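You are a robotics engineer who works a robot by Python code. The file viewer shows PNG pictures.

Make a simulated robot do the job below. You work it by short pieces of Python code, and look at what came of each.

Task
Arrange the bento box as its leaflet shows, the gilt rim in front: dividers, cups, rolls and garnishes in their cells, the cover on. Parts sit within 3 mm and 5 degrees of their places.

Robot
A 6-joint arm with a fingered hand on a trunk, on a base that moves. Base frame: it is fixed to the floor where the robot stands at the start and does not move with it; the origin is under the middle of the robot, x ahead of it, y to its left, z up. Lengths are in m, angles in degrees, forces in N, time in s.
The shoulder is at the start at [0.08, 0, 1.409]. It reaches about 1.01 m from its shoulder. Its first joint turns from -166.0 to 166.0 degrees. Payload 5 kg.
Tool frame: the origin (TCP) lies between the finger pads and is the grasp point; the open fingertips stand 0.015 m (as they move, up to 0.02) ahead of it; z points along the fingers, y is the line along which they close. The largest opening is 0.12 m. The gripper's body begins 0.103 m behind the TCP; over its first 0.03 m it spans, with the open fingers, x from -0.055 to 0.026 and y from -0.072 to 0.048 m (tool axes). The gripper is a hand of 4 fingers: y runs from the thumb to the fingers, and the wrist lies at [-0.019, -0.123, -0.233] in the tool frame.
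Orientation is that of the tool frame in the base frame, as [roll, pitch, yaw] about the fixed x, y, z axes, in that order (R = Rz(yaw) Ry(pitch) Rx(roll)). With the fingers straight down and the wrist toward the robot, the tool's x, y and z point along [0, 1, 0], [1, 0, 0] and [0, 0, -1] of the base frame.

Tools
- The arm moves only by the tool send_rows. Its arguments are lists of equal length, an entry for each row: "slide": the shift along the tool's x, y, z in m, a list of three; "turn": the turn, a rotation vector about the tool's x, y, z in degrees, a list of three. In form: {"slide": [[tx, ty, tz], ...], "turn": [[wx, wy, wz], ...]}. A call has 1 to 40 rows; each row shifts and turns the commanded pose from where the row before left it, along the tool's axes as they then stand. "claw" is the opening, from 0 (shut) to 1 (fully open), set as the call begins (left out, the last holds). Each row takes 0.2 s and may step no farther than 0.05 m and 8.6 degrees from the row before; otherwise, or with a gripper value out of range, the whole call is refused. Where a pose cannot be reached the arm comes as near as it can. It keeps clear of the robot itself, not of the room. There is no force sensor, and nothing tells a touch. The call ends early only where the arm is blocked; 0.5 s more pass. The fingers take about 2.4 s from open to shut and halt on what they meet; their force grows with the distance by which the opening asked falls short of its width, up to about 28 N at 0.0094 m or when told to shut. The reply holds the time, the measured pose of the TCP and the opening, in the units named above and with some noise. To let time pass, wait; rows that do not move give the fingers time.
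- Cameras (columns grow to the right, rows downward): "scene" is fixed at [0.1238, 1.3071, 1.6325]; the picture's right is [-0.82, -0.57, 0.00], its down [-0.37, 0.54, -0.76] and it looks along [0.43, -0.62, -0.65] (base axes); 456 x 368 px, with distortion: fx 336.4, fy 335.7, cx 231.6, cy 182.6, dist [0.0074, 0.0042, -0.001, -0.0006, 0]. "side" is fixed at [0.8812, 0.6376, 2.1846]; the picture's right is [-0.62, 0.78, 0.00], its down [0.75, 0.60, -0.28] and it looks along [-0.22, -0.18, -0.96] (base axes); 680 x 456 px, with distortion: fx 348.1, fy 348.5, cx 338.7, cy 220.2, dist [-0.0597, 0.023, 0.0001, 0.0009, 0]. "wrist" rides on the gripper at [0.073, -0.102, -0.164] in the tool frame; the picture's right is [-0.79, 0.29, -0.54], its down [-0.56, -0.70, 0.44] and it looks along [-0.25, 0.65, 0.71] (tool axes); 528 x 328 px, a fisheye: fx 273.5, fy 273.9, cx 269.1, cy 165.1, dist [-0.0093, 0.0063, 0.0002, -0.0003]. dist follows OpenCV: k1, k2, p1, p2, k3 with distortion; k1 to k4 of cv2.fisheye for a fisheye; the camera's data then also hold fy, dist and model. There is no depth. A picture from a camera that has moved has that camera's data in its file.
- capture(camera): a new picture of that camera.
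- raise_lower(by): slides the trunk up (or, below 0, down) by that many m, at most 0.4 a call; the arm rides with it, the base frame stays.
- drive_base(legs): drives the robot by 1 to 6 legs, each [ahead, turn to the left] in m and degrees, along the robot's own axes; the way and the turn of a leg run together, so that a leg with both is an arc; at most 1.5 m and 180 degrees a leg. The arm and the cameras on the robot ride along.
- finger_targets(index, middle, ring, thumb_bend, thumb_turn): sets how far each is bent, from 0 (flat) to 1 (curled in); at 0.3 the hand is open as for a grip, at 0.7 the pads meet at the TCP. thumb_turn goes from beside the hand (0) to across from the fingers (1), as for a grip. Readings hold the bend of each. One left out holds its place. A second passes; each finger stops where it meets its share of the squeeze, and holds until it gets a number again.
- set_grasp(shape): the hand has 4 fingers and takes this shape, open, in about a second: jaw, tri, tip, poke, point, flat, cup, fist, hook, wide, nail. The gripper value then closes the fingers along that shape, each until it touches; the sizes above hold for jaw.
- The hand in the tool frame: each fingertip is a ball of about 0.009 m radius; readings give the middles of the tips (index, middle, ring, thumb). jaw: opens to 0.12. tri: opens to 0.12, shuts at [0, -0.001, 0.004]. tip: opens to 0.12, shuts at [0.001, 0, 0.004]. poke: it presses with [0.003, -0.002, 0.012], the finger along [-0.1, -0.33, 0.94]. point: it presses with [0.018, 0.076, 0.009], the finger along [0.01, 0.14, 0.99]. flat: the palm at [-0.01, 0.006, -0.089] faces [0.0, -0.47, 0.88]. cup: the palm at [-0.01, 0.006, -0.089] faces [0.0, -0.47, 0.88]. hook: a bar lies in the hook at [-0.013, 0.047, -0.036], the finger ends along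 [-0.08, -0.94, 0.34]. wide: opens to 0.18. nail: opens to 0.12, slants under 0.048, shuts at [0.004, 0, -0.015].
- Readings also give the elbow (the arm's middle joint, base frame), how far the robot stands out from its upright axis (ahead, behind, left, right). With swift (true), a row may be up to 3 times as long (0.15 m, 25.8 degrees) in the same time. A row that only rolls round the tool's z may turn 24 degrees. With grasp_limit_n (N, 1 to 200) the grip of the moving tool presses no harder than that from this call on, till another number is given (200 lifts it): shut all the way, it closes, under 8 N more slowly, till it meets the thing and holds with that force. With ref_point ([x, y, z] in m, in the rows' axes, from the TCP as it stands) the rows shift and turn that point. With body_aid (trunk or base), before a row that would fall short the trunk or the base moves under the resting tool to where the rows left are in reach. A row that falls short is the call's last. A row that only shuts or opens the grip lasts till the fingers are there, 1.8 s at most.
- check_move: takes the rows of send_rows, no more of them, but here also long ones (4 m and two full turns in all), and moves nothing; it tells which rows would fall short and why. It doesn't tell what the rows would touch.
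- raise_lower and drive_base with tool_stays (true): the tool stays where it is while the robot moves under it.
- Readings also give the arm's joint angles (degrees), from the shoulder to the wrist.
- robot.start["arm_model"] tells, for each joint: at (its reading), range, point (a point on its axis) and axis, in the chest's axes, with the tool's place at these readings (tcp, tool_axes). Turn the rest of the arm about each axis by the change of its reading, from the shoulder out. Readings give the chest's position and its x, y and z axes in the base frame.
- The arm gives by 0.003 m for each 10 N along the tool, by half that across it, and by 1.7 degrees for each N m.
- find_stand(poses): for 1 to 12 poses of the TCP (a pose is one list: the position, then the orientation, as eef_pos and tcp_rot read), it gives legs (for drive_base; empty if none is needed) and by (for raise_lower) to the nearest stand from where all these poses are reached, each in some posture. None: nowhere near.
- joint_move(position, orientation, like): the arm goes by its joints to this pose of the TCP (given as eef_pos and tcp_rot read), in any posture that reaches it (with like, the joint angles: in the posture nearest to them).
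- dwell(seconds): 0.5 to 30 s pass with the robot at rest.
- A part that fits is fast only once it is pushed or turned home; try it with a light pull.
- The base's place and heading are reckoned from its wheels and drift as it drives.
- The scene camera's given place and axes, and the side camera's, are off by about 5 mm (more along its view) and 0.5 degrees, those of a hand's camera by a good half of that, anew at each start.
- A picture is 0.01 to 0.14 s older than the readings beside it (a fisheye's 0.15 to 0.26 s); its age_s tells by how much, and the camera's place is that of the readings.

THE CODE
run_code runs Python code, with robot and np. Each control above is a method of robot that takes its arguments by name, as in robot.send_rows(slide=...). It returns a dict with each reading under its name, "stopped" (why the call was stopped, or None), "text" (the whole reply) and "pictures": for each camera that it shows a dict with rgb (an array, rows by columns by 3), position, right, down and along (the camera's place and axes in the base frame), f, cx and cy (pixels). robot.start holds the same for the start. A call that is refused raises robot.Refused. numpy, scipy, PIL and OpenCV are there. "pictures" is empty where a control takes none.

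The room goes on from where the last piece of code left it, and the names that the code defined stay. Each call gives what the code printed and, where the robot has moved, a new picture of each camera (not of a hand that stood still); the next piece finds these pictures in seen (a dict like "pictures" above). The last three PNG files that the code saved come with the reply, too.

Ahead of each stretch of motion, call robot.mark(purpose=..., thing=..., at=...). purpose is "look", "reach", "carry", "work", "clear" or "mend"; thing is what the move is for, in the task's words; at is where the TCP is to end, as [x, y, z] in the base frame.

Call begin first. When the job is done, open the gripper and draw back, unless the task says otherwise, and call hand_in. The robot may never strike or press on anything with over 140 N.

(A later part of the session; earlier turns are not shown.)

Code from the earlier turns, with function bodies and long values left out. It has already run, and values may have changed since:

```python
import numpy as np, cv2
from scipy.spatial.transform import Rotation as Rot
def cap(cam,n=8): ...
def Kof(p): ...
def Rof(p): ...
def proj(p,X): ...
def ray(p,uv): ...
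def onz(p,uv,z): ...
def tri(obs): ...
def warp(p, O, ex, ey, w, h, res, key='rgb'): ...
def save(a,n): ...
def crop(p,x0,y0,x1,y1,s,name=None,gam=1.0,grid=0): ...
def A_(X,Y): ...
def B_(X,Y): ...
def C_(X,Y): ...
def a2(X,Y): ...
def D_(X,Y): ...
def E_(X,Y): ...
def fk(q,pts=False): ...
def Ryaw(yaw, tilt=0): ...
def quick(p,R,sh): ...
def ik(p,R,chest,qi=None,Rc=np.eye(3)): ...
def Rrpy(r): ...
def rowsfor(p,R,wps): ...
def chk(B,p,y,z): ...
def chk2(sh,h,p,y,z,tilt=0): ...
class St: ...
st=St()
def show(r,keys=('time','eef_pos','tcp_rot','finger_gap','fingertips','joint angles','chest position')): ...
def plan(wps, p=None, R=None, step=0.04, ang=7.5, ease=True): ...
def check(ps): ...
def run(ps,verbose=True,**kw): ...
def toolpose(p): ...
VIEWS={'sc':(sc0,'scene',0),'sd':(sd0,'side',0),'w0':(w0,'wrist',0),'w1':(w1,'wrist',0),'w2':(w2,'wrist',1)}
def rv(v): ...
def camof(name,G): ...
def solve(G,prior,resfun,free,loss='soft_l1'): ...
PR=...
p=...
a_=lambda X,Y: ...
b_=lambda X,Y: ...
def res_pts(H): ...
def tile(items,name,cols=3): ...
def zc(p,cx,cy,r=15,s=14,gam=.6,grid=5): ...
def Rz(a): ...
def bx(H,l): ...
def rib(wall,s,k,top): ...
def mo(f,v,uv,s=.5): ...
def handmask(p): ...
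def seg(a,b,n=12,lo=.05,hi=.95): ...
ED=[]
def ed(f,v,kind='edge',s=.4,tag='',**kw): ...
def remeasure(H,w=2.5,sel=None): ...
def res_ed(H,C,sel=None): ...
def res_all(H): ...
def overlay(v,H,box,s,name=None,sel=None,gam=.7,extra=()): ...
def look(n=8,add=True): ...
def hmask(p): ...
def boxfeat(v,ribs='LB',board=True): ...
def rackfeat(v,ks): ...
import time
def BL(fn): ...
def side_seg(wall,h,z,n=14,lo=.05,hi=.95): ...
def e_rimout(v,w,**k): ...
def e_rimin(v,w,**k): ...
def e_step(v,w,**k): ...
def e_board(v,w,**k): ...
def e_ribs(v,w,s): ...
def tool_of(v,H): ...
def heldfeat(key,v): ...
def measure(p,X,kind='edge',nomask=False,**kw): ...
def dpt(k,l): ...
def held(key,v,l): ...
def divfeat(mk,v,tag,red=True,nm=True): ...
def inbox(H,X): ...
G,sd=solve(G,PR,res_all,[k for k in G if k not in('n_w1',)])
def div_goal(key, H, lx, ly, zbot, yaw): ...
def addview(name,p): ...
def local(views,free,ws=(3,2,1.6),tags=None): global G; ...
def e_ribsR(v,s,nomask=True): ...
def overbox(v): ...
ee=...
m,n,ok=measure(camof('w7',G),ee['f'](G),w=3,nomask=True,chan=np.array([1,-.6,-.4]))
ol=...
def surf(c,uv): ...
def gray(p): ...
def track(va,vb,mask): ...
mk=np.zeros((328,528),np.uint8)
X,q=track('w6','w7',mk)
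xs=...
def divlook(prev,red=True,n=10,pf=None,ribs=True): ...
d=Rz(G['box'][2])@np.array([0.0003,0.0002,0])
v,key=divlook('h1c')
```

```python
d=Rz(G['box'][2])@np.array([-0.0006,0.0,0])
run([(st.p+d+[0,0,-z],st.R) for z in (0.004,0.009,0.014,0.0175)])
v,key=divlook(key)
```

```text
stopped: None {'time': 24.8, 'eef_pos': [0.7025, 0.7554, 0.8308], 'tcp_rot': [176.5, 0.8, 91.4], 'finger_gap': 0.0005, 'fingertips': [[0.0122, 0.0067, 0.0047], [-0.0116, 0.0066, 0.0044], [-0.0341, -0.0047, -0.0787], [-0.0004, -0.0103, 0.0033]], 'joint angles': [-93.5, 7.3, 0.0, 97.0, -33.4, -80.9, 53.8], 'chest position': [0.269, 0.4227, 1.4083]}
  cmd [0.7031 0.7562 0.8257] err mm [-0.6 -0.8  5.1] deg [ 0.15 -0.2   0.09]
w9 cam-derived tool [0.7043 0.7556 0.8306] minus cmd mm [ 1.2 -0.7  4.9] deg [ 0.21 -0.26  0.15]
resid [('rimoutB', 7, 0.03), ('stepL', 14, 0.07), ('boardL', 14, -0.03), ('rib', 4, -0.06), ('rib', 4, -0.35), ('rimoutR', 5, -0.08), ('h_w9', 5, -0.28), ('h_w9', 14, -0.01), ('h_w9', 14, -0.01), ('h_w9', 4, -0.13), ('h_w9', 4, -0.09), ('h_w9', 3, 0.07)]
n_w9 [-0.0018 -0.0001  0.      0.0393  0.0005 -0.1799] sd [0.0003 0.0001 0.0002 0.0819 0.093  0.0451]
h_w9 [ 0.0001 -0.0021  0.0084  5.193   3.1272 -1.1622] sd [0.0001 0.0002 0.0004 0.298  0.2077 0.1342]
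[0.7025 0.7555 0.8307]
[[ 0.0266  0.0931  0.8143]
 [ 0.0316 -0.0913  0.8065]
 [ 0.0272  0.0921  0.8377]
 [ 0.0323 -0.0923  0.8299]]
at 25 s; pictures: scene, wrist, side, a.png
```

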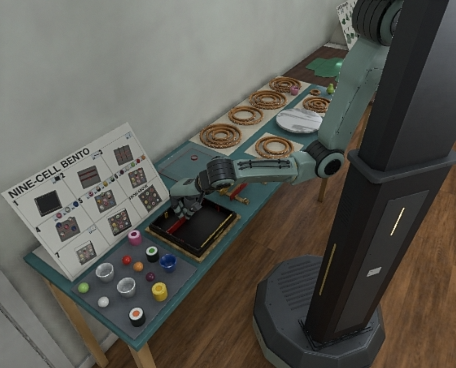

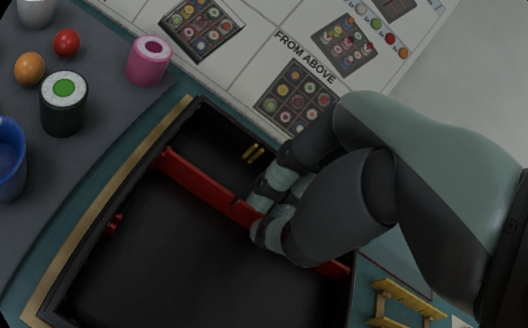

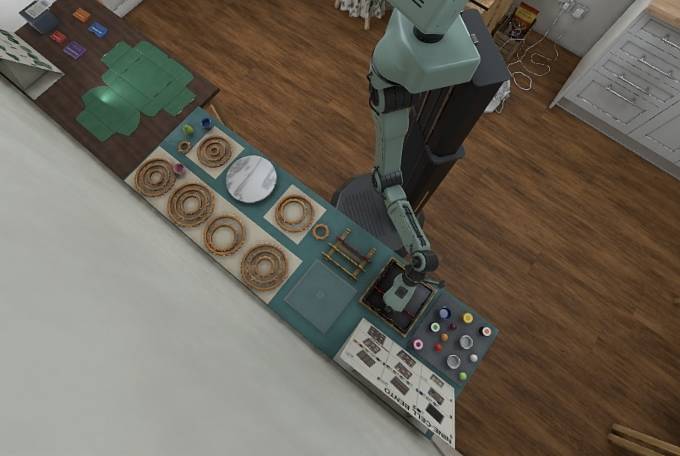

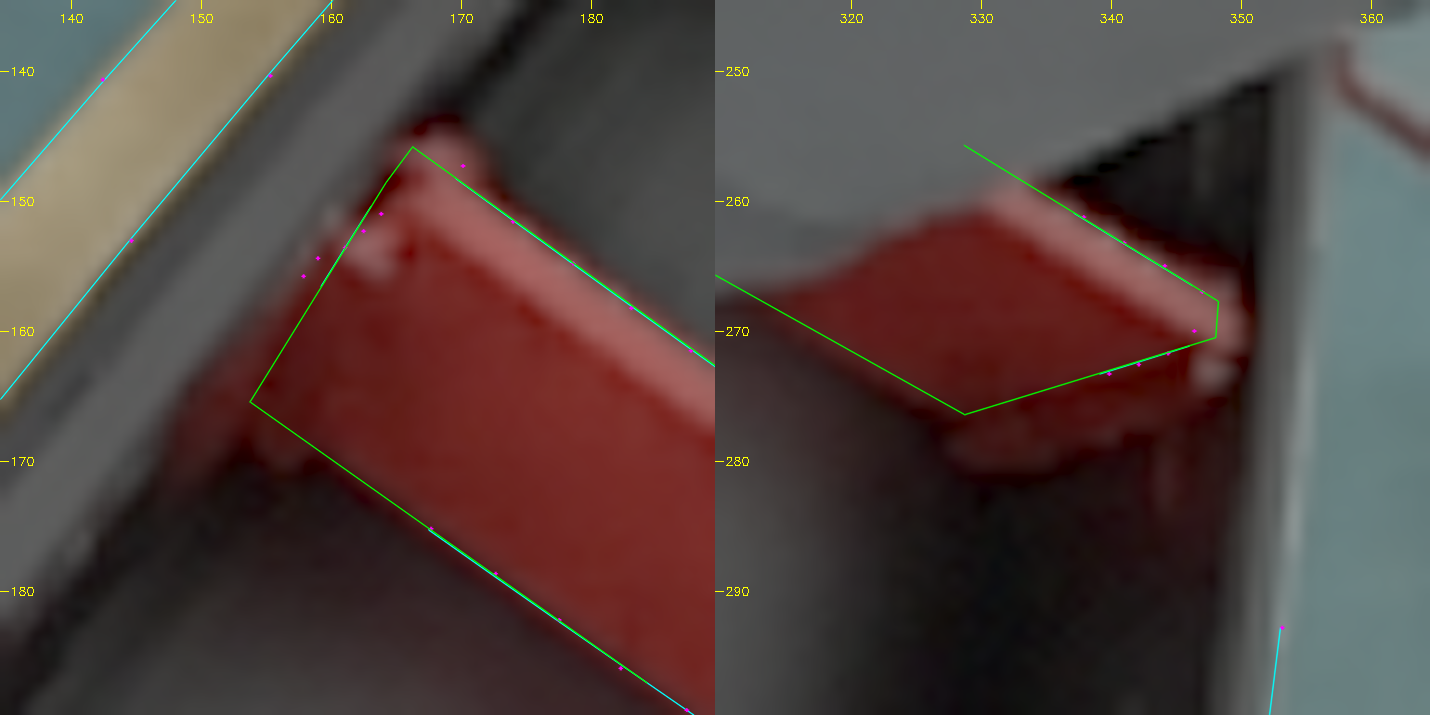

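```python
ED[:]=[e for e in ED if e['tag']!='h_w9']
def placed(key,l,along='y'):
    # G[key]=(offset across, offset along, z of top at +end, z of top at -end, lean deg)
    def f(H):
        hl,zt,zb,ht=H['dv']; l_=np.array(l(H) if callable(l) else l,float); a,b,z1,z2,le=H[key]; h=zt-zb
        u=a+l_[...,0]*ht+np.radians(le)*h*(l_[...,2]-.5); w=b+l_[...,1]*hl; z=(z1+z2)/2+(z1-z2)/2*l_[...,1]-h*(1-l_[...,2])
        return bx(H,np.stack([u,w,z] if along=='y' else [-w,u,z],-1))
    return f
G['pB']=np.array([0.0307,0,0.832,0.832,0]); PR['pB']=(G['pB'].copy(),np.array([.0003,.0003,.01,.01,2]))
for l,k in ((seg([-1,.9,0],[-1,.2,0],14),{}),(seg([1,.92,1],[1,.4,1],14),dict(chan=np.array([-1,.3,.3]))),(seg([1,-.78,1],[1,-.93,1],4,.1,.9),dict(nomask=True,chan=np.array([-1,.3,.3]))),(seg([-1,-.78,0],[-1,-.92,0],4,.1,.9),dict(nomask=True))):
    ed(placed('pB',l),'w9',tag='pB',s=.3,mincon=5,**k)
local(['w9'],['n_w9','pB'])
# yellow rib ends along their front face
for v in ('w2','w3','w5','w6','w8','w9'):
    c=camof(v,G); zs=np.arange(0.800,0.842,0.001); out=[]
    for xx in (0.0885,):
        pr=np.mean([cv2.remap(c['f32'],*[a.astype(np.float32)[None] for a in proj(c,bx(G,np.c_[zs*0+xx,zs*0+(0.031 if v!='w3' else -0.031)+k*0.0036,zs])).T],cv2.INTER_CUBIC)[0] for k in (1,-1)],0)@[.5,.4,.1]
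        print(v,np.round(pr).astype(int))
print(np.round(zs*1000-800).astype(int))
crop(VIEWS['w9'][0],130,110,290,240,10,'a.png',.45,10)
```

```text
resid [('rimoutB', 7, 0.02), ('stepL', 14, 0.08), ('boardL', 14, -0.03), ('rib', 4, -0.07), ('rib', 4, -0.35), ('rimoutR', 5, -0.08), ('pB', 14, -0.02), ('pB', 14, 0.03), ('pB', 4, -0.15), ('pB', 4, 0.15)]
n_w9 [-0.0018 -0.0001  0.      0.0381 -0.0005 -0.1772] sd [0.0003 0.0001 0.0002 0.0818 0.093  0.045 ]
pB [0.0307 0.     0.8324 0.8313 2.4514] sd [0.0003 0.0003 0.0005 0.0006 0.2924]
w2 [ 16  15  15  14  13  12  11  12  15  23  33  42  45  46  48  50  52  53  55  56  56  58  60  62  64  66  67  66  66  70  82 102 114  97  59  30  19  26  39
  46  42  41]
w3 [ 17  17  16  15  14  13  12  12  17  31  49  56  55  54  56  58  57  56  58  61  64  68  73  78  80  77  76  76  76  77  88 108 106  73  34  10  15  30  35
  33  44  68]
w5 [ 13  12  11  11  10   9   8   6   8  19  31  45  52  55  58  59  65  68  69  67  64  64  62  63  62  65  67  72  74  75  91 113 126 119  94  68  45  26  15
  17  23  24]
w6 [11 11 11 10 10  9  8  6  7 18 31 46 51 55 58 58 58 58 59 60 60 60 60 59 59 60 61 62 60 60 63 71 76 78 66 45 22  8  7 12 18 23]
w8 [12 11 11 10  9  9  8  7  9 16 27 33 36 38 44 47 48 48 50 51 51 50 50 49 50 50 51 51 50 49 57 77 89 76 50 23  8  7 17 21 23 25]
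w9 [ 11  11  10   9   8   8   7   6   9  21  37  47  53  56  54  51  50  51  51  52  51  53  52  52  51  51  51  53  56  55  70  98 115 105  73  29   7  14  25
  25  24  28]
[ 0  1  2  3  4  5  6  7  8  9 10 11 12 13 14 15 16 17 18 19 20 21 22 23 24 25 26 27 28 29 30 31 32 33 34 35 36 37 38 39 40 41]
at 25 s; pictures: a.png
```

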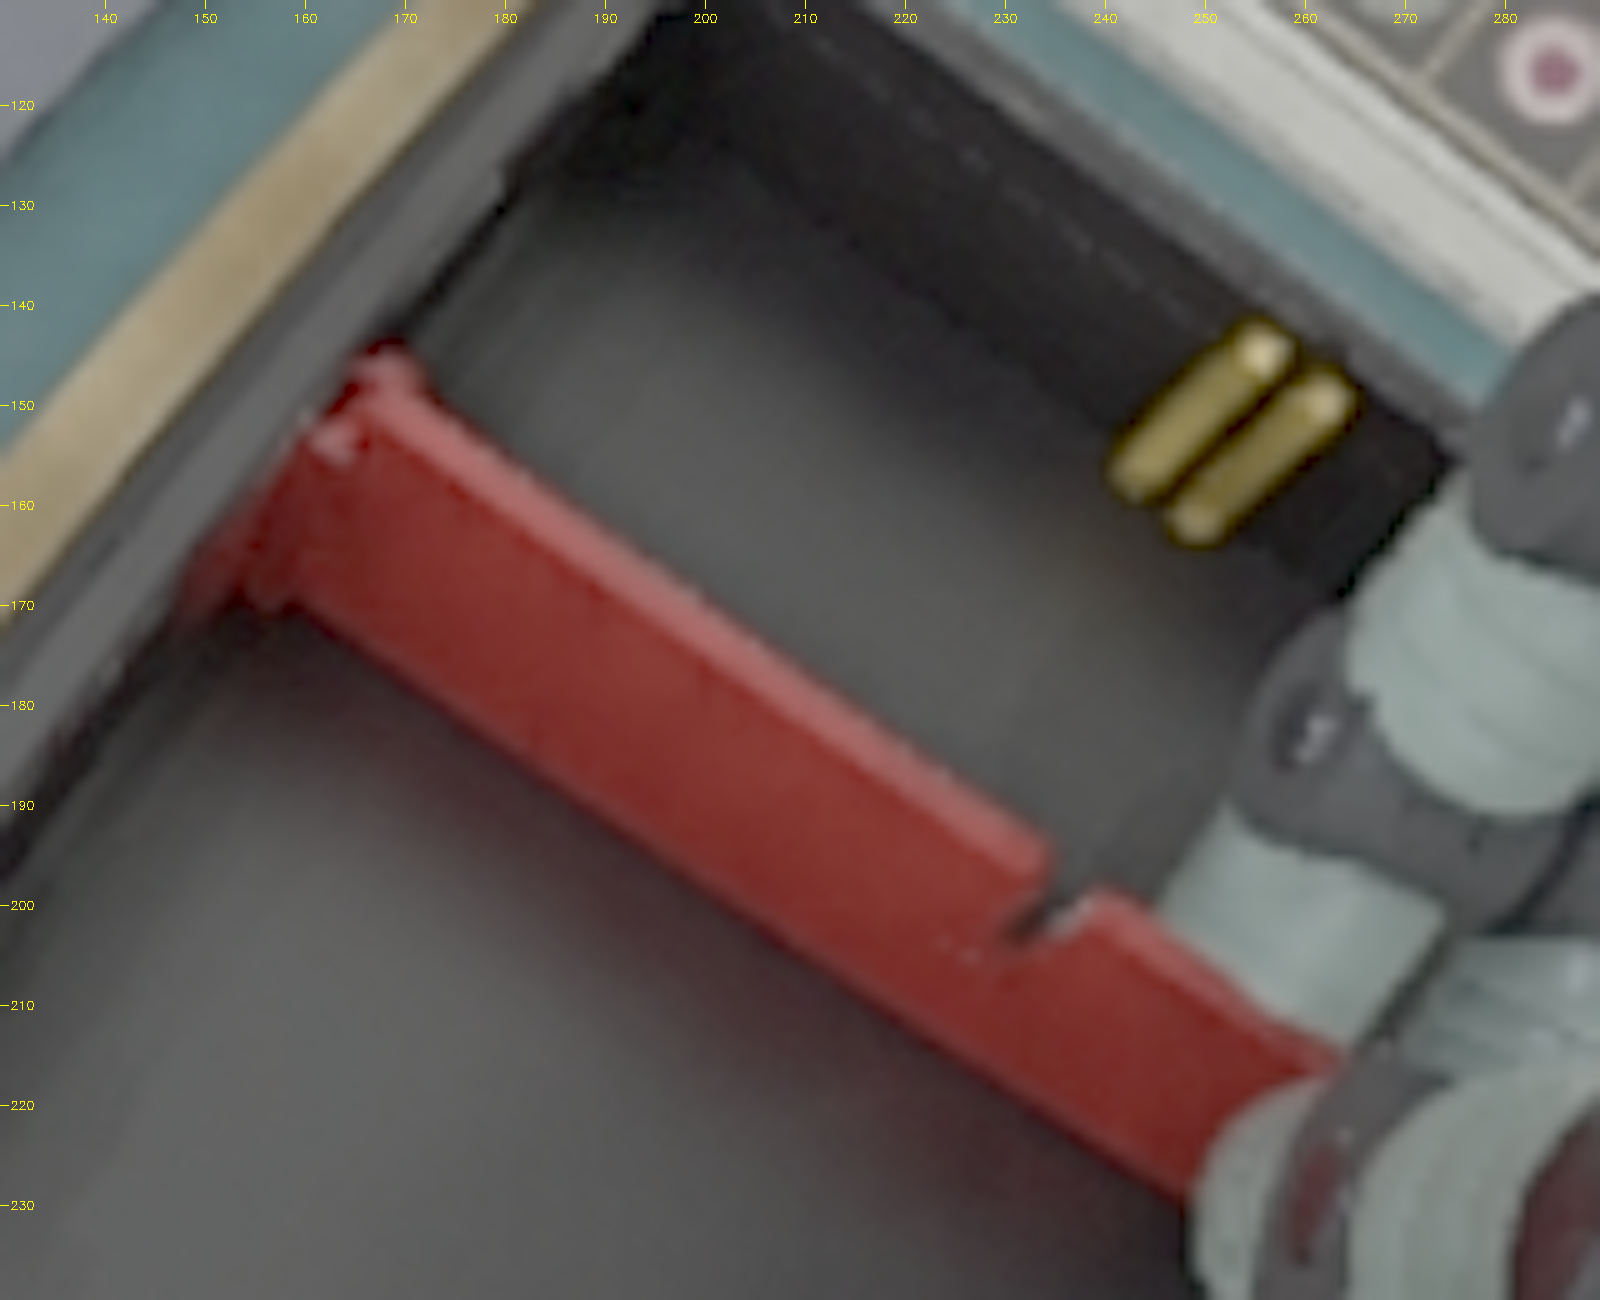

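```python
def Rdiv(yaw,lean=3.8): return Ryaw(yaw)@rv([-lean,0,0])
print(Rot.from_matrix(Rdiv(90.8)).as_euler('xyz',degrees=True))
def release(claw,up=0.003,dwell=2,**kw):
    ps=[(st.p+[0,0,up],st.R)]*(dwell+1); return ps
robot.mark(purpose='clear',thing='first red divider',at=[0.703,0.756,0.86])
ps=release(0.17); ps+=[(ps[-1][0]+[0,0,0.012],st.R),(ps[-1][0]+[0,0,0.03],st.R)]
run(ps,claw=0.17)
robot.mark(purpose='reach',thing='second red divider',at=[0.635,0.504,0.828])
ps=plan([([0.695,0.725,0.872],st.R),([0.643,0.535,0.872],Rdiv(90.8)),([0.635,0.504,0.858],Rdiv(90.8))]); print(check(ps))
if check(ps).startswith('every'):
    run(ps); v=look(10); boxfeat(v,''); rackfeat(v,('r2','y1','y2')); local([v],['n_'+v]); print(tool_of(v,G)[0]); overlay(v,G,(0,0,380,300),4,'a.png')
```

```text
[176.2   0.   90.8]
stopped: None {'time': 26.3, 'eef_pos': [0.7031, 0.7557, 0.8627], 'tcp_rot': [176.6, 0.7, 91.5], 'finger_gap': 0.021, 'fingertips': [[0.0108, 0.0187, 0.0049], [-0.0116, 0.0205, 0.0039], [-0.0329, -0.0078, -0.0672], [0.0006, -0.0207, 0.0026]], 'joint angles': [-93.7, 8.1, 0.0, 101.3, -33.0, -85.2, 51.1], 'chest position': [0.2697, 0.4233, 1.4081]}
  cmd [0.7031 0.7562 0.8587] err mm [ 0.  -0.5  4. ] deg [ 0.25 -0.1   0.18]
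every row is in reach
stopped: None {'time': 28.3, 'eef_pos': [0.6399, 0.501, 0.8562], 'tcp_rot': [176.1, -0.2, 90.9], 'finger_gap': 0.0218, 'fingertips': [[0.0108, 0.0187, 0.0049], [-0.0116, 0.0205, 0.0039], [-0.0322, -0.0079, -0.0659], [0.0006, -0.0207, 0.0026]], 'joint angles': [-68.1, -25.7, 0.0, 131.5, -20.7, -70.3, 31.6], 'chest position': [0.2697, 0.4235, 1.4081]}
  cmd [0.635 0.504 0.858] err mm [ 4.9 -3.  -1.8] deg [ 0.2 -0.1  0.1]
w10 cam-derived tool [0.6404 0.5004 0.8546] minus cmd mm [ 5.4 -3.6 -3.4] deg [ 0.13 -0.13  0.19]
resid [('gilt', 2, -0.29), ('gilt', 1, -0.48), ('boardR', 14, -0.11), ('boardF', 2, -0.03), ('r2', 2, 0.75), ('r2', 9, 0.12), ('r2', 2, -1.02), ('r2', 4, -1.28), ('y1', 2, 0.18), ('y1', 12, 0.16), ('y1', 2, 0.35), ('y1', 6, 0.34), ('y2', 2, 0.1), ('y2', 7, -0.15), ('y2', 4, 0.02), ('y2', 7, -0.02)]
n_w10 [ 0.0001 -0.004   0.0029 -0.0718 -0.1613  0.06  ] sd [0.0002 0.0002 0.0003 0.0863 0.0852 0.0566]
[0.6405 0.4964 0.8575]
at 28 s; pictures: scene, wrist, side, a.png
```

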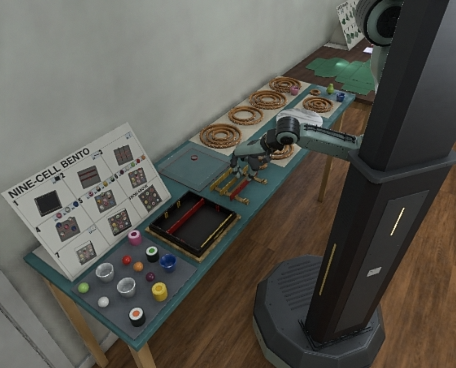

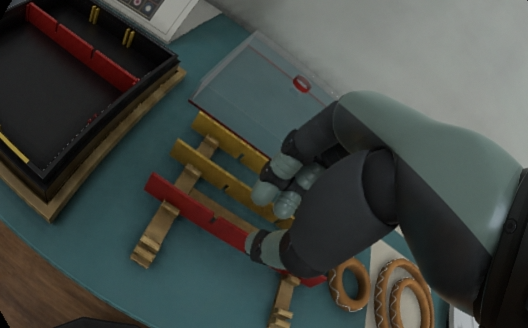

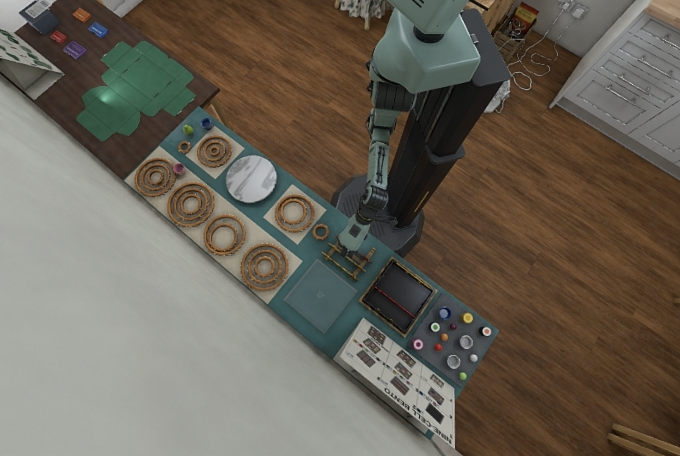

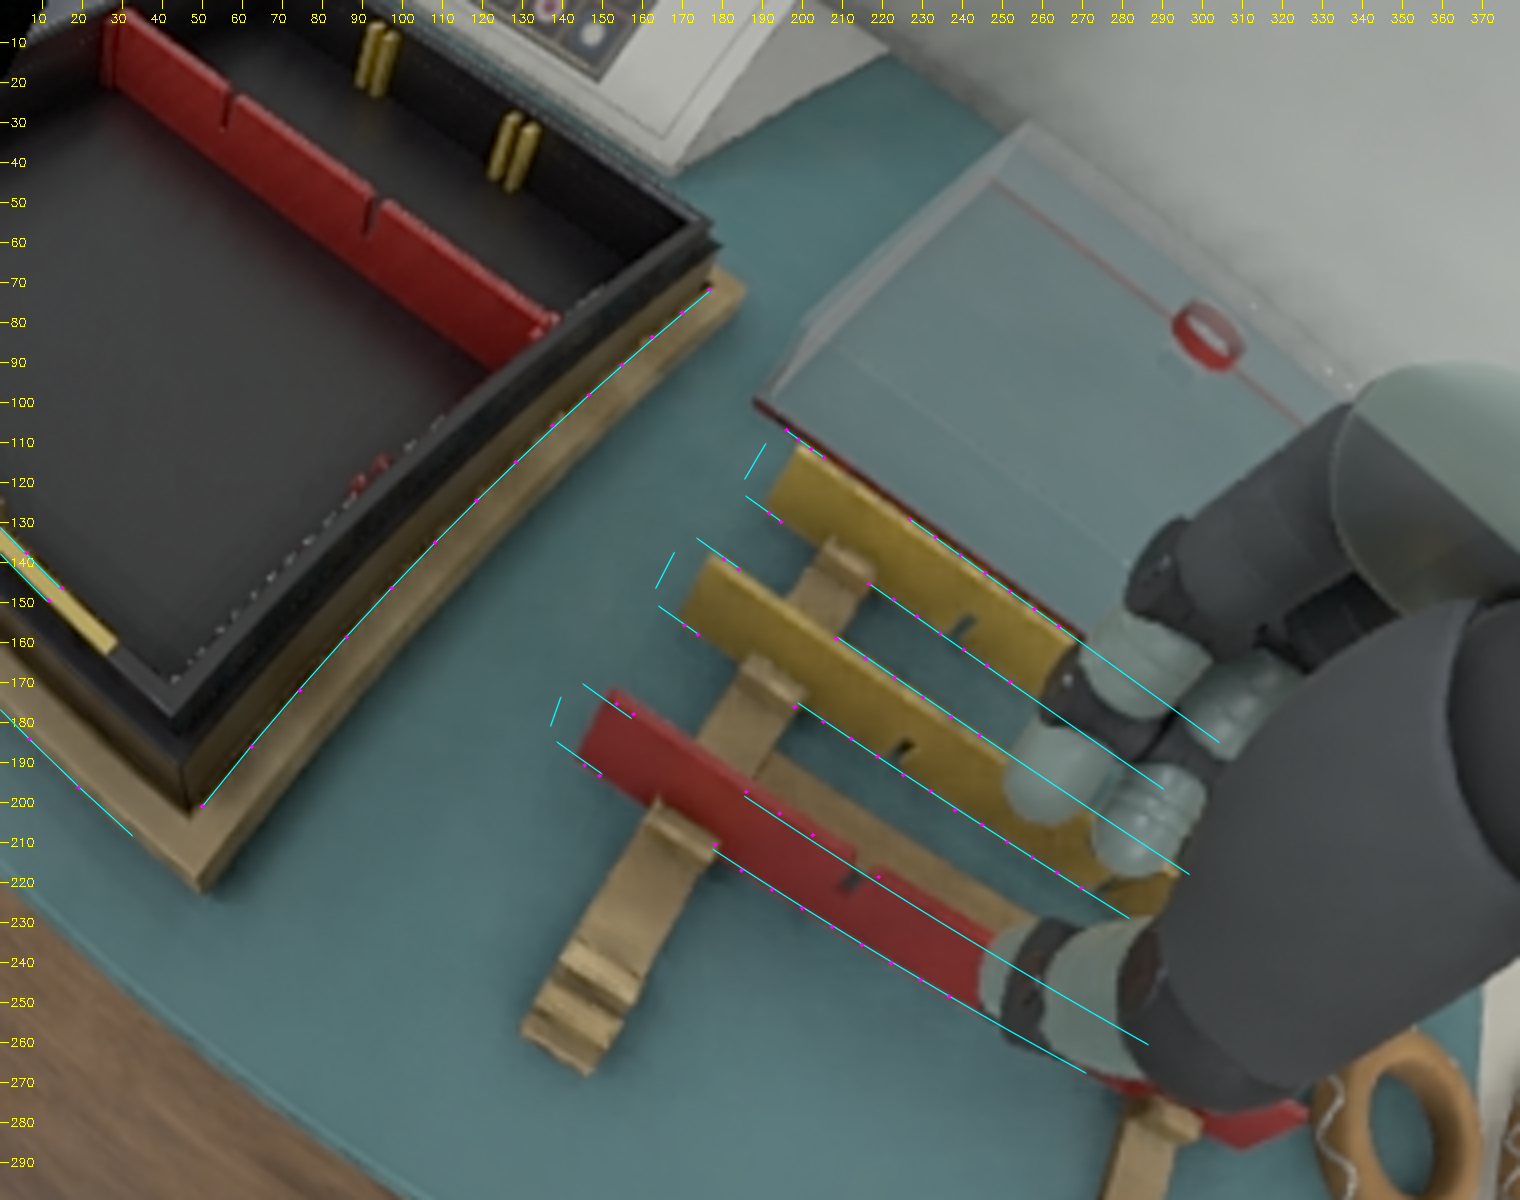

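```python
import re,json
def probe(sl,tu=(0,0,0)):
    t=robot.check_move(slide=[list(map(float,sl))],turn=[list(map(float,tu))])['text']
    return np.array(json.loads(t[t.index('(base frame): ')+14:].split('\n')[0]))
def cmdpose():
    a=[probe(3.5*np.eye(3)[i]).mean(0) for i in range(2)]; o=probe([0,0,0]).mean(0)
    x=(a[0]-o)/3.5; y=(a[1]-o)/3.5; R=np.c_[x,y,np.cross(x,y)]; U,_,V=np.linalg.svd(R); R=U@V
    p=(o+sum(probe([0,0,0],179.99*np.eye(3)[i]).mean(0) for i in range(3)))/4
    return p,R
t0=time.time(); cp,cR=cmdpose(); print(time.time()-t0,cp,Rot.from_matrix(cR).as_euler('xyz',degrees=True)); print(st.p,Rot.from_matrix(st.R).as_euler('xyz',degrees=True))
p=robot.capture(camera='wrist')['pictures']['wrist']; print(toolpose(p)[0],Rot.from_matrix(toolpose(p)[1]).as_euler('xyz',degrees=True))
G['n_w10']=np.array([0,0.003,0.003,0,0,0.])
e_ribs('w10','B',1); e_ribs('w10','B',-1); e_rimout('w10','B',lo=.55)
local(['w10'],['n_w10'],ws=(2,1.6)); print(tool_of('w10',G)[0]); overlay('w10',G,(0,0,380,300),4,'a.png')
```

```text
Traceback (most recent call last):
  File "code33", line 11, in <module>
    t0=time.time(); cp,cR=cmdpose(); print(time.time()-t0,cp,Rot.from_matrix(cR).as_euler('xyz',degrees=True)); print(st.p,Rot.from_matrix(st.R).as_euler('xyz',degrees=True))
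                          ~~~~~~~^^
  File "code33", line 7, in cmdpose
    a=[probe(3.5*np.eye(3)[i]).mean(0) for i in range(2)]; o=probe([0,0,0]).mean(0)
       ~~~~~^^^^^^^^^^^^^^^^^^
  File "code33", line 4, in probe
    t=robot.check_move(slide=[list(map(float,sl))],turn=[list(map(float,tu))])['text']
      ~~~~~~~~~~~~~~~~^^^^^^^^^^^^^^^^^^^^^^^^^^^^^^^^^^^^^^^^^^^^^^^^^^^^^^^^
Refused: 3.5 is not a number from -1.5 to 1.5
at 28 s; pictures: none, as the robot has not moved
```

```python
def cmdpose():
    ax=[(probe(1.49*np.eye(3)[i]).mean(0)-probe(-1.49*np.eye(3)[i]).mean(0))/2.98 for i in range(2)]; o=probe([0,0,0]).mean(0)
    R=np.c_[ax[0],ax[1],np.cross(ax[0],ax[1])]; U,_,V=np.linalg.svd(R); R=U@V
    p=(o+sum(probe([0,0,0],179.99*np.eye(3)[i]).mean(0) for i in range(3)))/4
    return p,R
t0=time.time(); cp,cR=cmdpose(); print(time.time()-t0,cp,Rot.from_matrix(cR).as_euler('xyz',degrees=True)); print(st.p,Rot.from_matrix(st.R).as_euler('xyz',degrees=True))
p=robot.capture(camera='wrist')['pictures']['wrist']; print(toolpose(p)[0],Rot.from_matrix(toolpose(p)[1]).as_euler('xyz',degrees=True))
G['n_w10']=np.array([0,0.003,0.003,0,0,0.])
e_ribs('w10','B',1); e_ribs('w10','B',-1); e_rimout('w10','B',lo=.55)
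local(['w10'],['n_w10'],ws=(2,1.6)); print(tool_of('w10',G)[0]); overlay('w10',G,(0,0,380,300),4,'a.png')
```

```text
3.982362747192383 [0.637  0.5025 0.8599] [176.1177  -0.0289  90.9322]
[0.635 0.504 0.858] [176.2   0.   90.8]
[0.6404 0.5004 0.8546] [176.0716  -0.1277  90.9887]
resid [('gilt', 2, -0.32), ('gilt', 2, -0.59), ('boardR', 13, -0.09), ('boardF', 2, 0.35), ('r2', 5, 0.19), ('r2', 4, 0.75), ('r2', 8, 0.37), ('r2', 4, -1.12), ('r2', 3, -1.34), ('y1', 5, 0.08), ('y1', 4, 0.19), ('y1', 11, -0.05), ('y1', 4, 0.35), ('y1', 5, 0.33), ('y2', 5, 0.19), ('y2', 4, 0.03), ('y2', 6, -0.19), ('y2', 4, 0.1), ('y2', 6, -0.01), ('rib', 4, -0.15), ('rib', 4, -0.27), ('rib', 4, -0.13), ('rib', 4, 0.12), ('rimoutB', 14, -0.04)]
n_w10 [-0.0001  0.0036  0.0027 -0.0202 -0.2124  0.0184] sd [0.0002 0.0001 0.0003 0.0626 0.0777 0.0382]
[0.6403 0.504  0.8573]
at 28 s; pictures: scene, wrist, side, a.png
```

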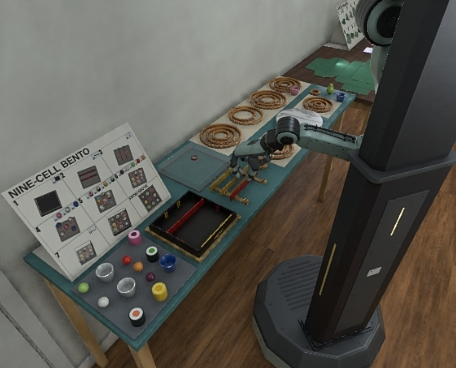

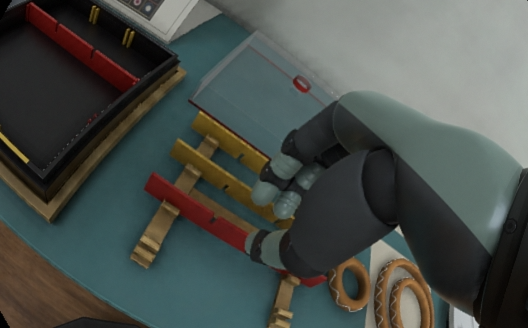

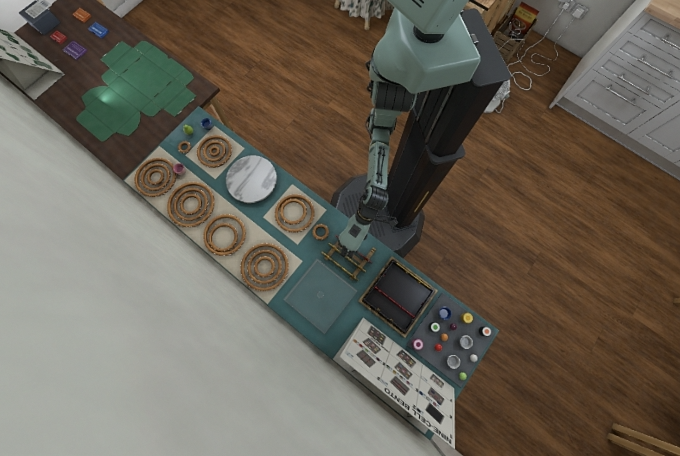

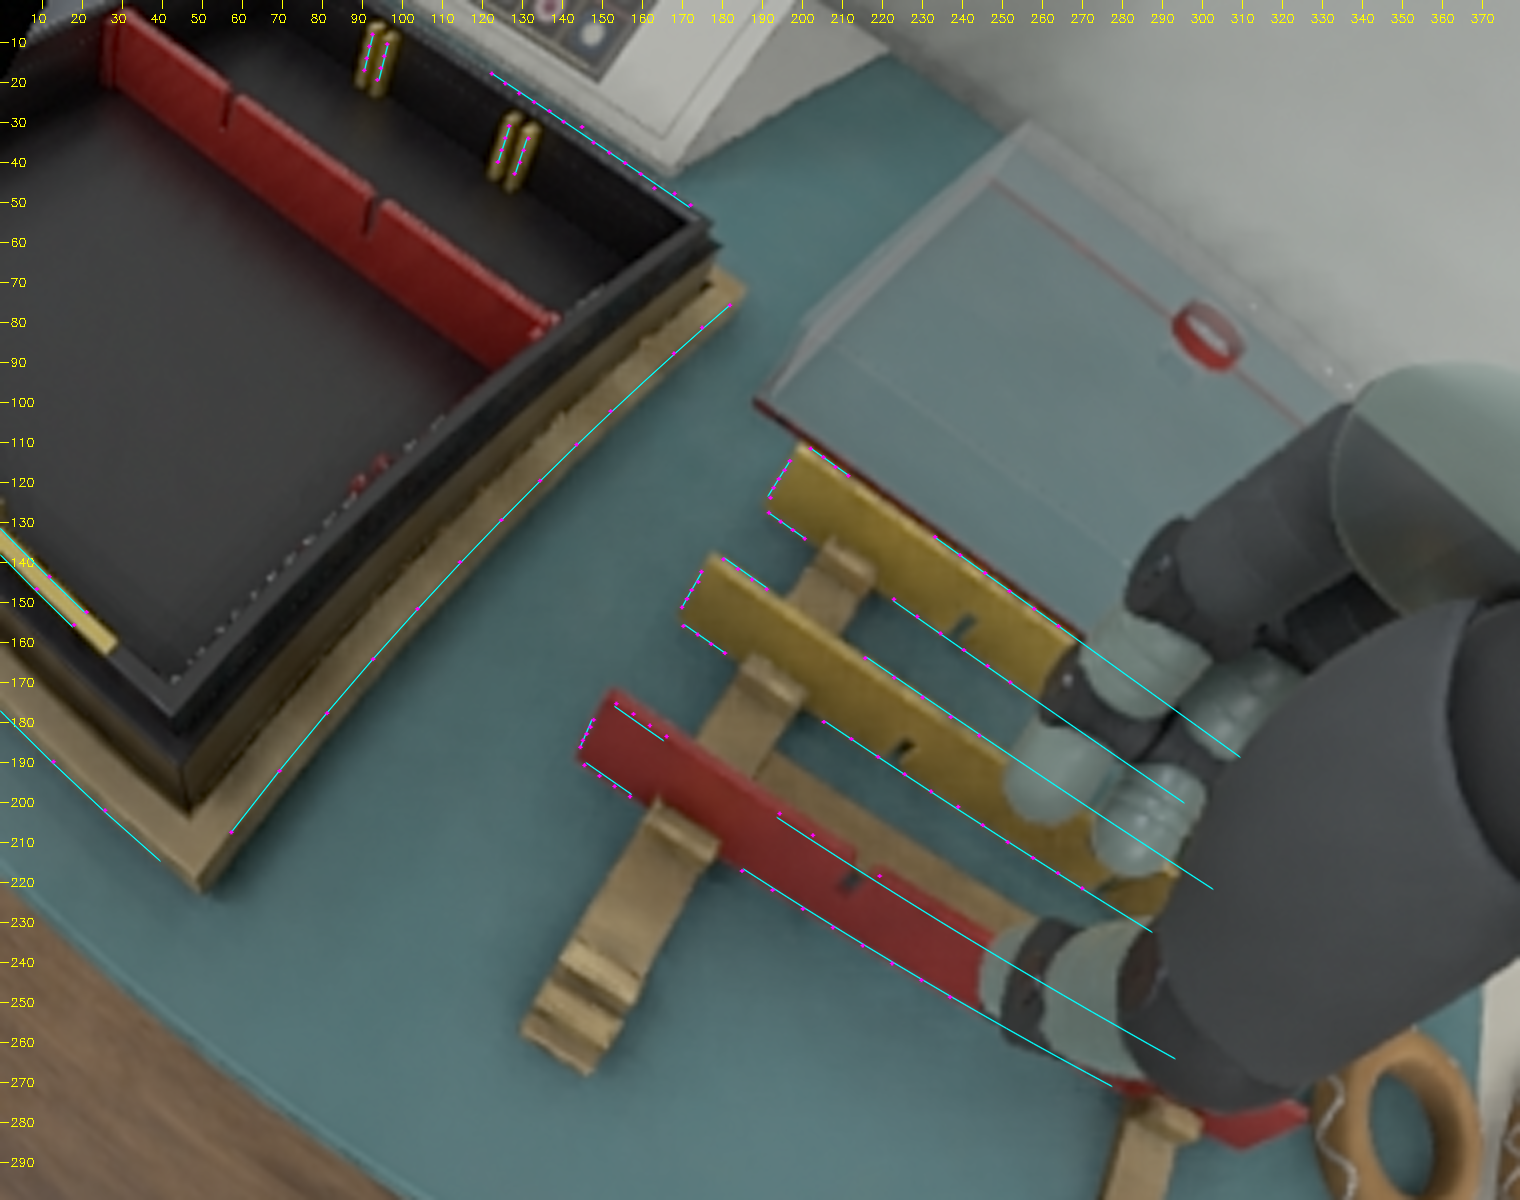

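```python
p=cap('wrist',6); print('diff to w10',np.abs(p['f32']-VIEWS['w10'][0]['f32']).mean())
r=robot.dwell(seconds=0.5); st.r=r; show(r)
v=look(8); print('diff to w10',np.abs(VIEWS[v][0]['f32']-VIEWS['w10'][0]['f32']).mean())
ED[:]=[e for e in ED if not (e['tag']=='r2')]
G['r2']=np.array([0.6358,0.5037,1.0]); G['lr2']=0.
def racklook(v,ks):
    boxfeat(v,'B'); e_rimout(v,'B',lo=.55)
    for k in ks:
        ch=np.array([-1,.6,.4]) if k[0]=='r' else np.array([-.7,-.3,1])
        ed(dpt(k,seg([-1,1,0],[-1,1,1],5,.2,.8)),v,tag=k); ed(dpt(k,seg([-1,1,0],[-1,.82,0],4,.15,.85)),v,tag=k); ed(dpt(k,seg([-1,.6,0],[-1,-.6,0],14)),v,tag=k)
        ed(dpt(k,seg([1,1,1],[1,.82,1],5,.15,.85)),v,tag=k,chan=ch)
racklook(v,('r2','y1','y2')); G['n_'+v]=np.r_[tool_of('w10',G)[0]-toolpose(VIEWS[v][0])[0],0,0,0]*.5
local([v],['n_'+v],ws=(4,2.5,1.6)); print(tool_of(v,G)[0]); overlay(v,G,(0,0,380,300),4,'a.png')
```

```text
diff to w10 0.31600532
stopped: None {'time': 28.8, 'eef_pos': [0.64, 0.5013, 0.8564], 'tcp_rot': [176.0, -0.2, 90.9], 'finger_gap': 0.0218, 'fingertips': [[0.0108, 0.0187, 0.0049], [-0.0116, 0.0205, 0.0039], [-0.0322, -0.0079, -0.0659], [0.0006, -0.0207, 0.0026]], 'joint angles': [-68.4, -25.6, 0.0, 131.5, -21.0, -70.5, 31.8], 'chest position': [0.2696, 0.4233, 1.4081]}
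w11 cam-derived tool [0.6404 0.5023 0.8551] minus cmd mm [ 5.4 -1.7 -2.9] deg [ 0.06 -0.21  0.19]
diff to w10 4.2111883
resid [('gilt', 2, -0.34), ('gilt', 2, -0.66), ('rib', 4, -0.26), ('rib', 4, -0.11), ('rib', 4, -0.02), ('rib', 4, 0.02), ('boardR', 14, -0.38), ('boardF', 2, 0.08), ('rimoutB', 14, 1.01), ('r2', 5, 0.05), ('r2', 4, 0.78), ('r2', 8, 1.14), ('r2', 5, -1.24), ('y1', 5, 0.27), ('y1', 4, -0.52), ('y1', 9, 0.09), ('y1', 5, -0.22), ('y2', 5, 0.44), ('y2', 4, -0.58), ('y2', 6, -0.36), ('y2', 5, -0.99)]
n_w11 [-0.001  -0.0015  0.0004  0.4639 -0.4538 -0.1357] sd [0.0002 0.0001 0.0003 0.0691 0.0792 0.0398]
[0.6394 0.5009 0.8555]
at 29 s; pictures: scene, wrist, side, a.png
```

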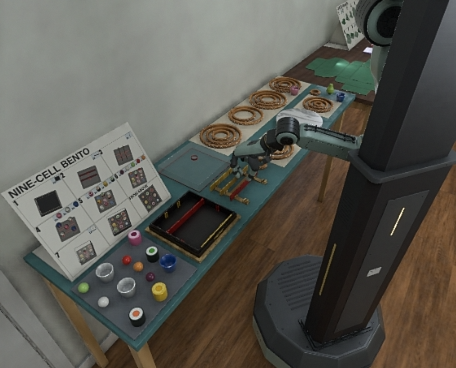

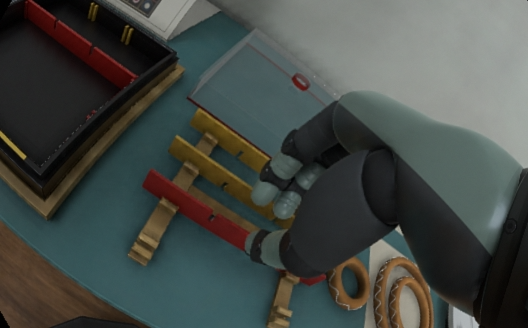

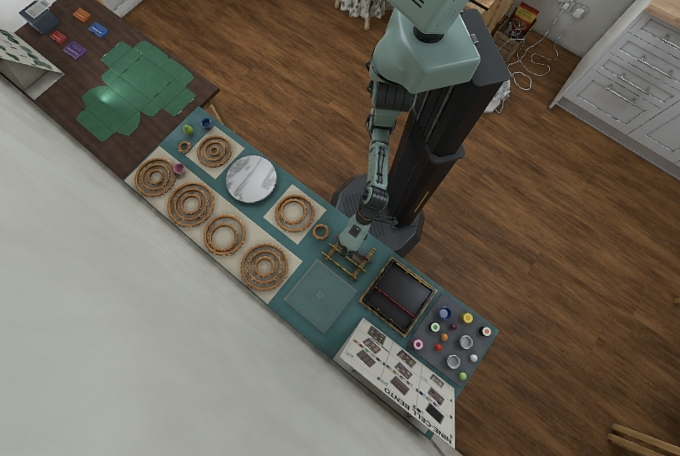

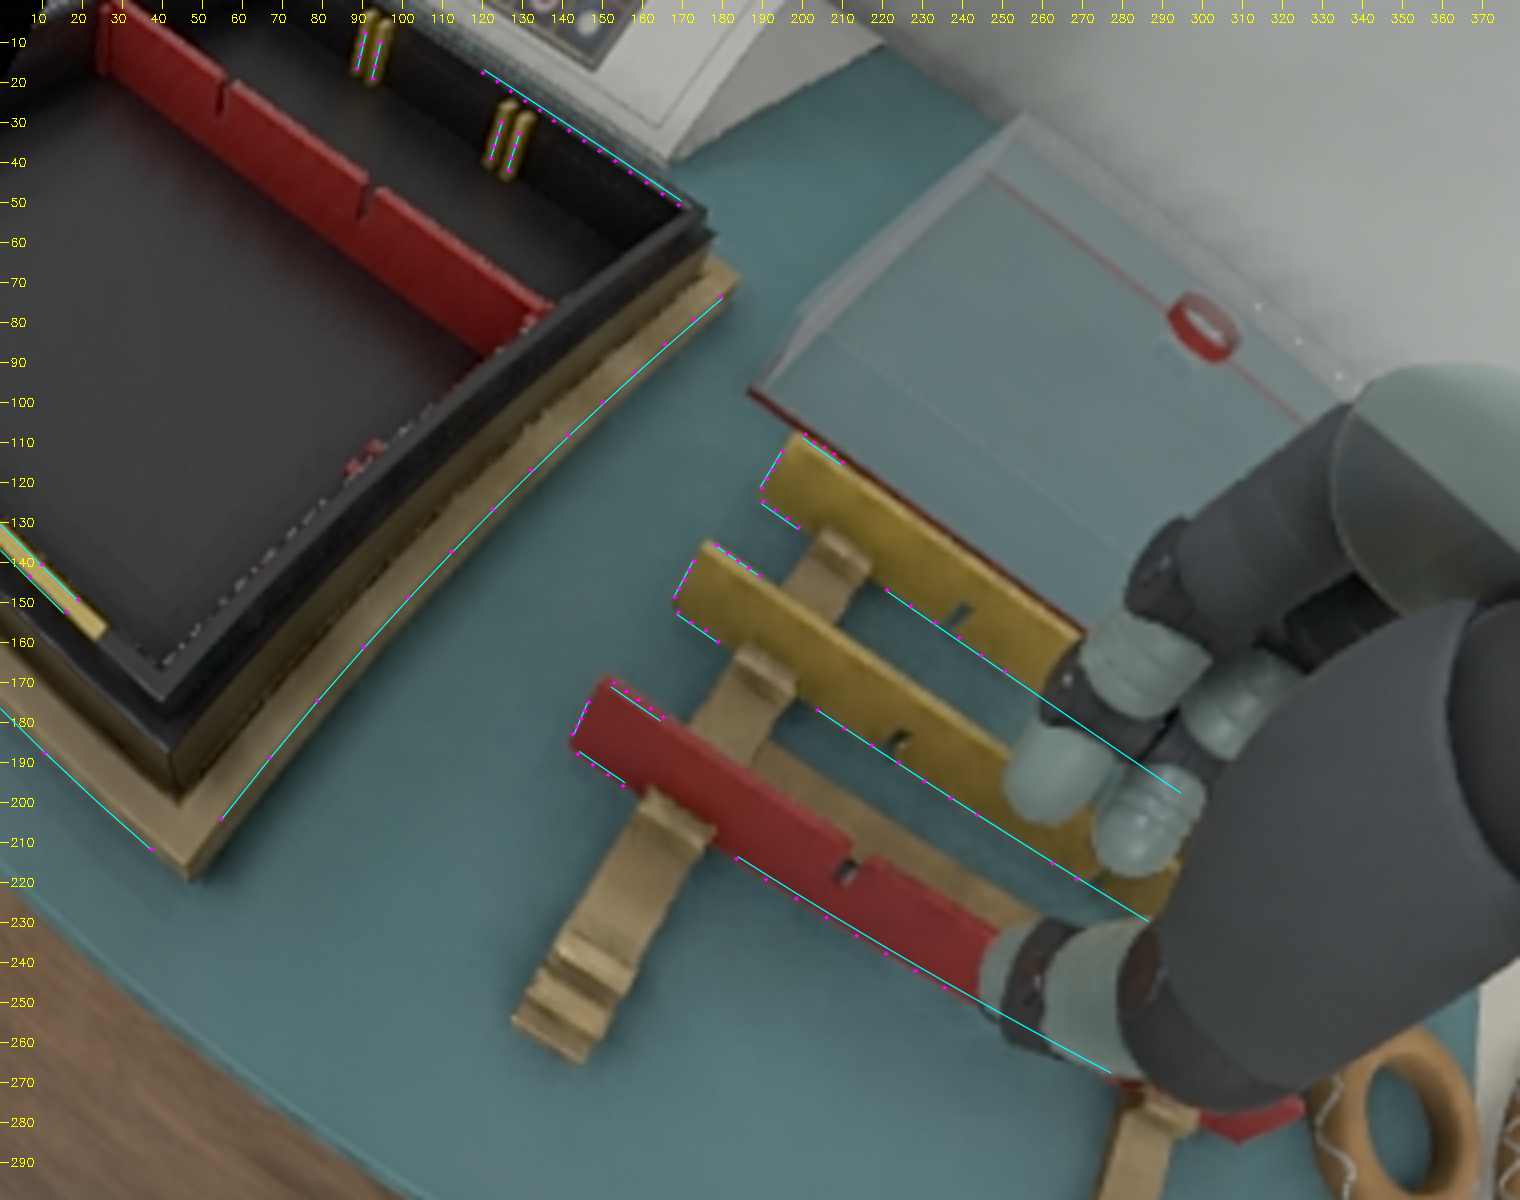

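```python
for n in ('w3','w5','w6','w7','w8','w9','w10'): PR['n_'+n]=(np.zeros(6),np.array([.003]*3+[.25]*3))
ED[:]=[e for e in ED if not (e['v']=='w11' and e['tag']=='rimoutB')]
ed(BL(lambda H:side_seg('B',H['rim'][1],H['rim'][2],14,.55,.95)),'w11',tag='rimoutB',chan=np.array([-.3,.7,.6]),mincon=5)
ed(dpt('r2',seg([-1,-1,0],[-1,-1,1],5,.2,.85)),'w11',tag='r2',nomask=True)
G['n_w11']=np.zeros(6); G['lr2']=3.
local(['w11'],['n_w11','r2','lr2'],ws=(3,2,1.6)); print(tool_of('w11',G)[0]); overlay('w11',G,(100,30,340,300),5,'a.png')
```

```text
resid [('gilt', 2, -0.3), ('gilt', 2, -0.75), ('rib', 4, -0.25), ('rib', 4, -0.24), ('rib', 4, -0.06), ('rib', 4, -0.23), ('boardR', 14, 0.08), ('boardF', 2, 0.19), ('r2', 5, 0.02), ('r2', 4, 0.05), ('r2', 8, 0.02), ('r2', 5, -0.04), ('y1', 5, 0.08), ('y1', 4, -0.0), ('y1', 11, 0.1), ('y1', 5, 0.21), ('y2', 5, 0.1), ('y2', 4, 0.28), ('y2', 6, 0.07), ('y2', 5, -0.31), ('rimoutB', 14, -0.29), ('r2', 5, -0.03)]
n_w11 [-0.0001 -0.0008  0.0003 -0.217  -0.0169 -0.0998] sd [0.0002 0.0001 0.0003 0.0666 0.0799 0.0429]
r2 [0.6364 0.5039 0.9955] sd [0.0002 0.0002 0.1257]
lr2 6.9293 sd 0.4865
[0.6403 0.5016 0.8554]
at 29 s; pictures: a.png
```

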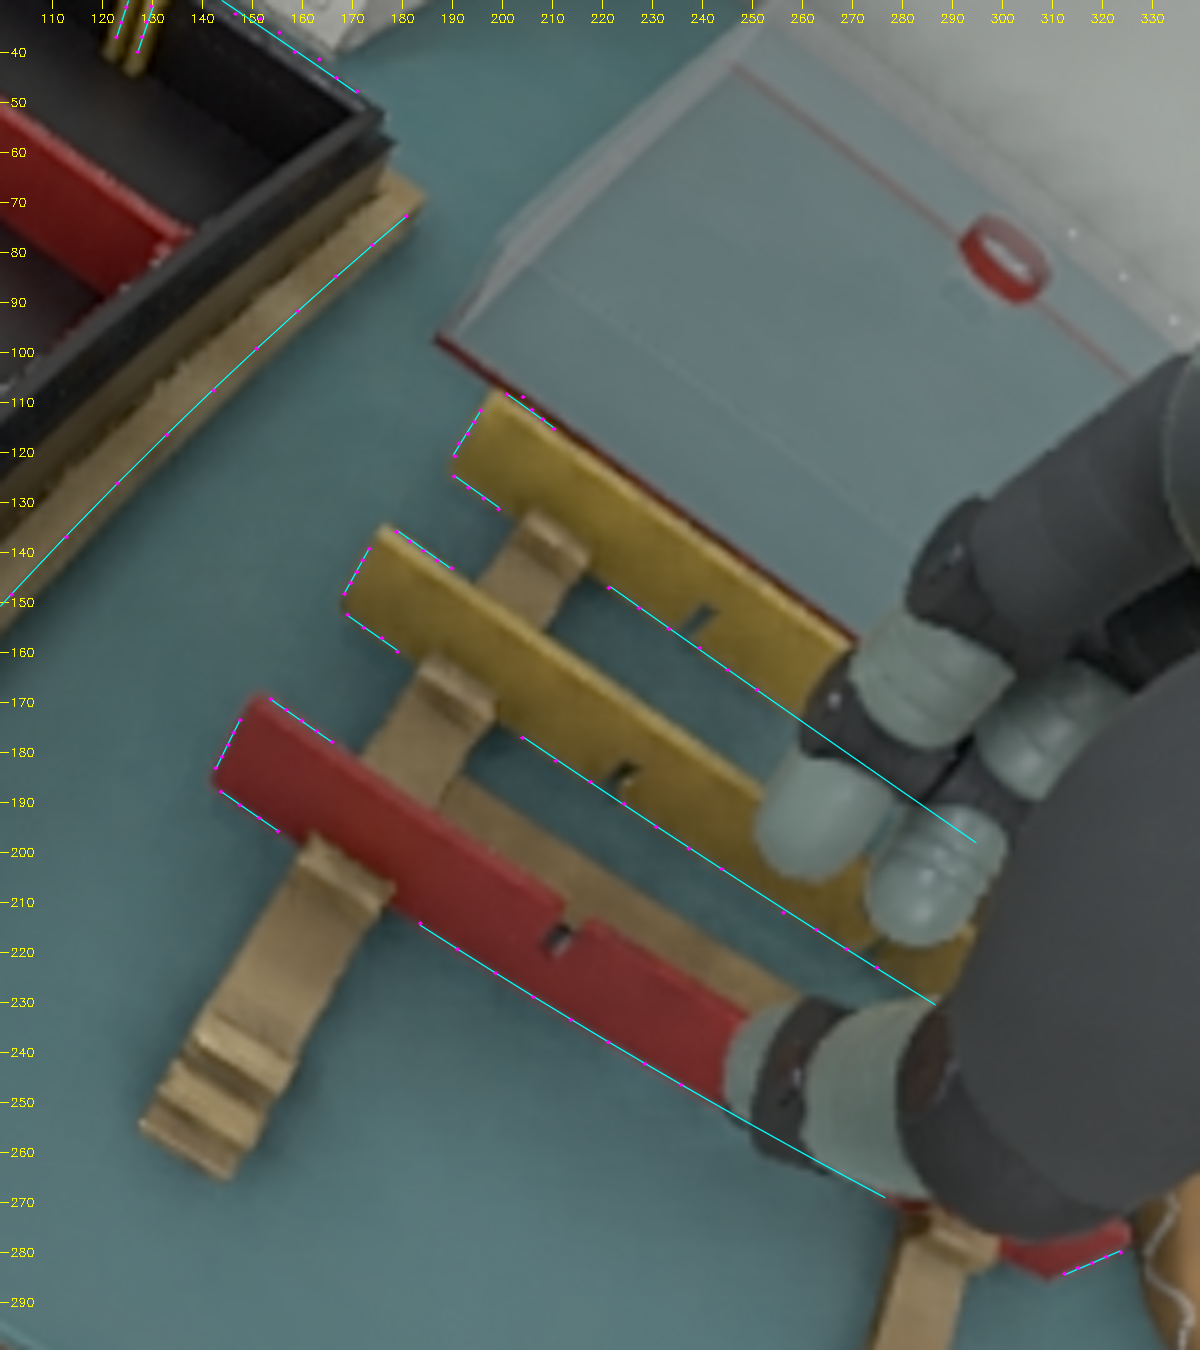

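```python
st.p,st.R=tool_of('w11',G)
ps=plan([([0.6385,0.5038,0.828],Rdiv(91.0))],step=0.018); run(ps)
r=robot.send_rows(slide=[[0,0,0]],turn=[[0,0,0]],claw=0.0,grasp_limit_n=14); st.r=r; show(r)
v=look(8); crop(VIEWS[v][0],100,100,400,328,4,'a.png',.7,10)
```

```text
stopped: None {'time': 29.9, 'eef_pos': [0.6355, 0.5051, 0.831], 'tcp_rot': [176.0, -0.1, 90.9], 'finger_gap': 0.0218, 'fingertips': [[0.0108, 0.0187, 0.0049], [-0.0116, 0.0205, 0.0039], [-0.0322, -0.0079, -0.0659], [0.0006, -0.0207, 0.0026]], 'joint angles': [-70.0, -26.2, 0.0, 127.6, -22.6, -66.9, 35.1], 'chest position': [0.2695, 0.4232, 1.4081]}
  cmd [0.6385 0.5038 0.828 ] err mm [-3.   1.3  3. ] deg [ 0.1 -0.2 -0.1]
stopped: None {'time': 31.4, 'eef_pos': [0.6356, 0.5051, 0.8309], 'tcp_rot': [176.0, -0.2, 90.9], 'finger_gap': 0.0002, 'fingertips': [[0.0109, 0.0068, 0.0049], [-0.0115, 0.0079, 0.0044], [-0.0331, -0.0077, -0.0677], [0.0008, -0.0101, 0.0035]], 'joint angles': [-70.0, -26.2, 0.0, 127.6, -22.6, -66.9, 35.1], 'chest position': [0.2697, 0.4233, 1.4081]}
w12 cam-derived tool [0.6371 0.5051 0.831 ] minus cmd mm [-1.4  1.3  3. ] deg [ 0.03 -0.23 -0.05]
at 31 s; pictures: scene, wrist, side, a.png
```

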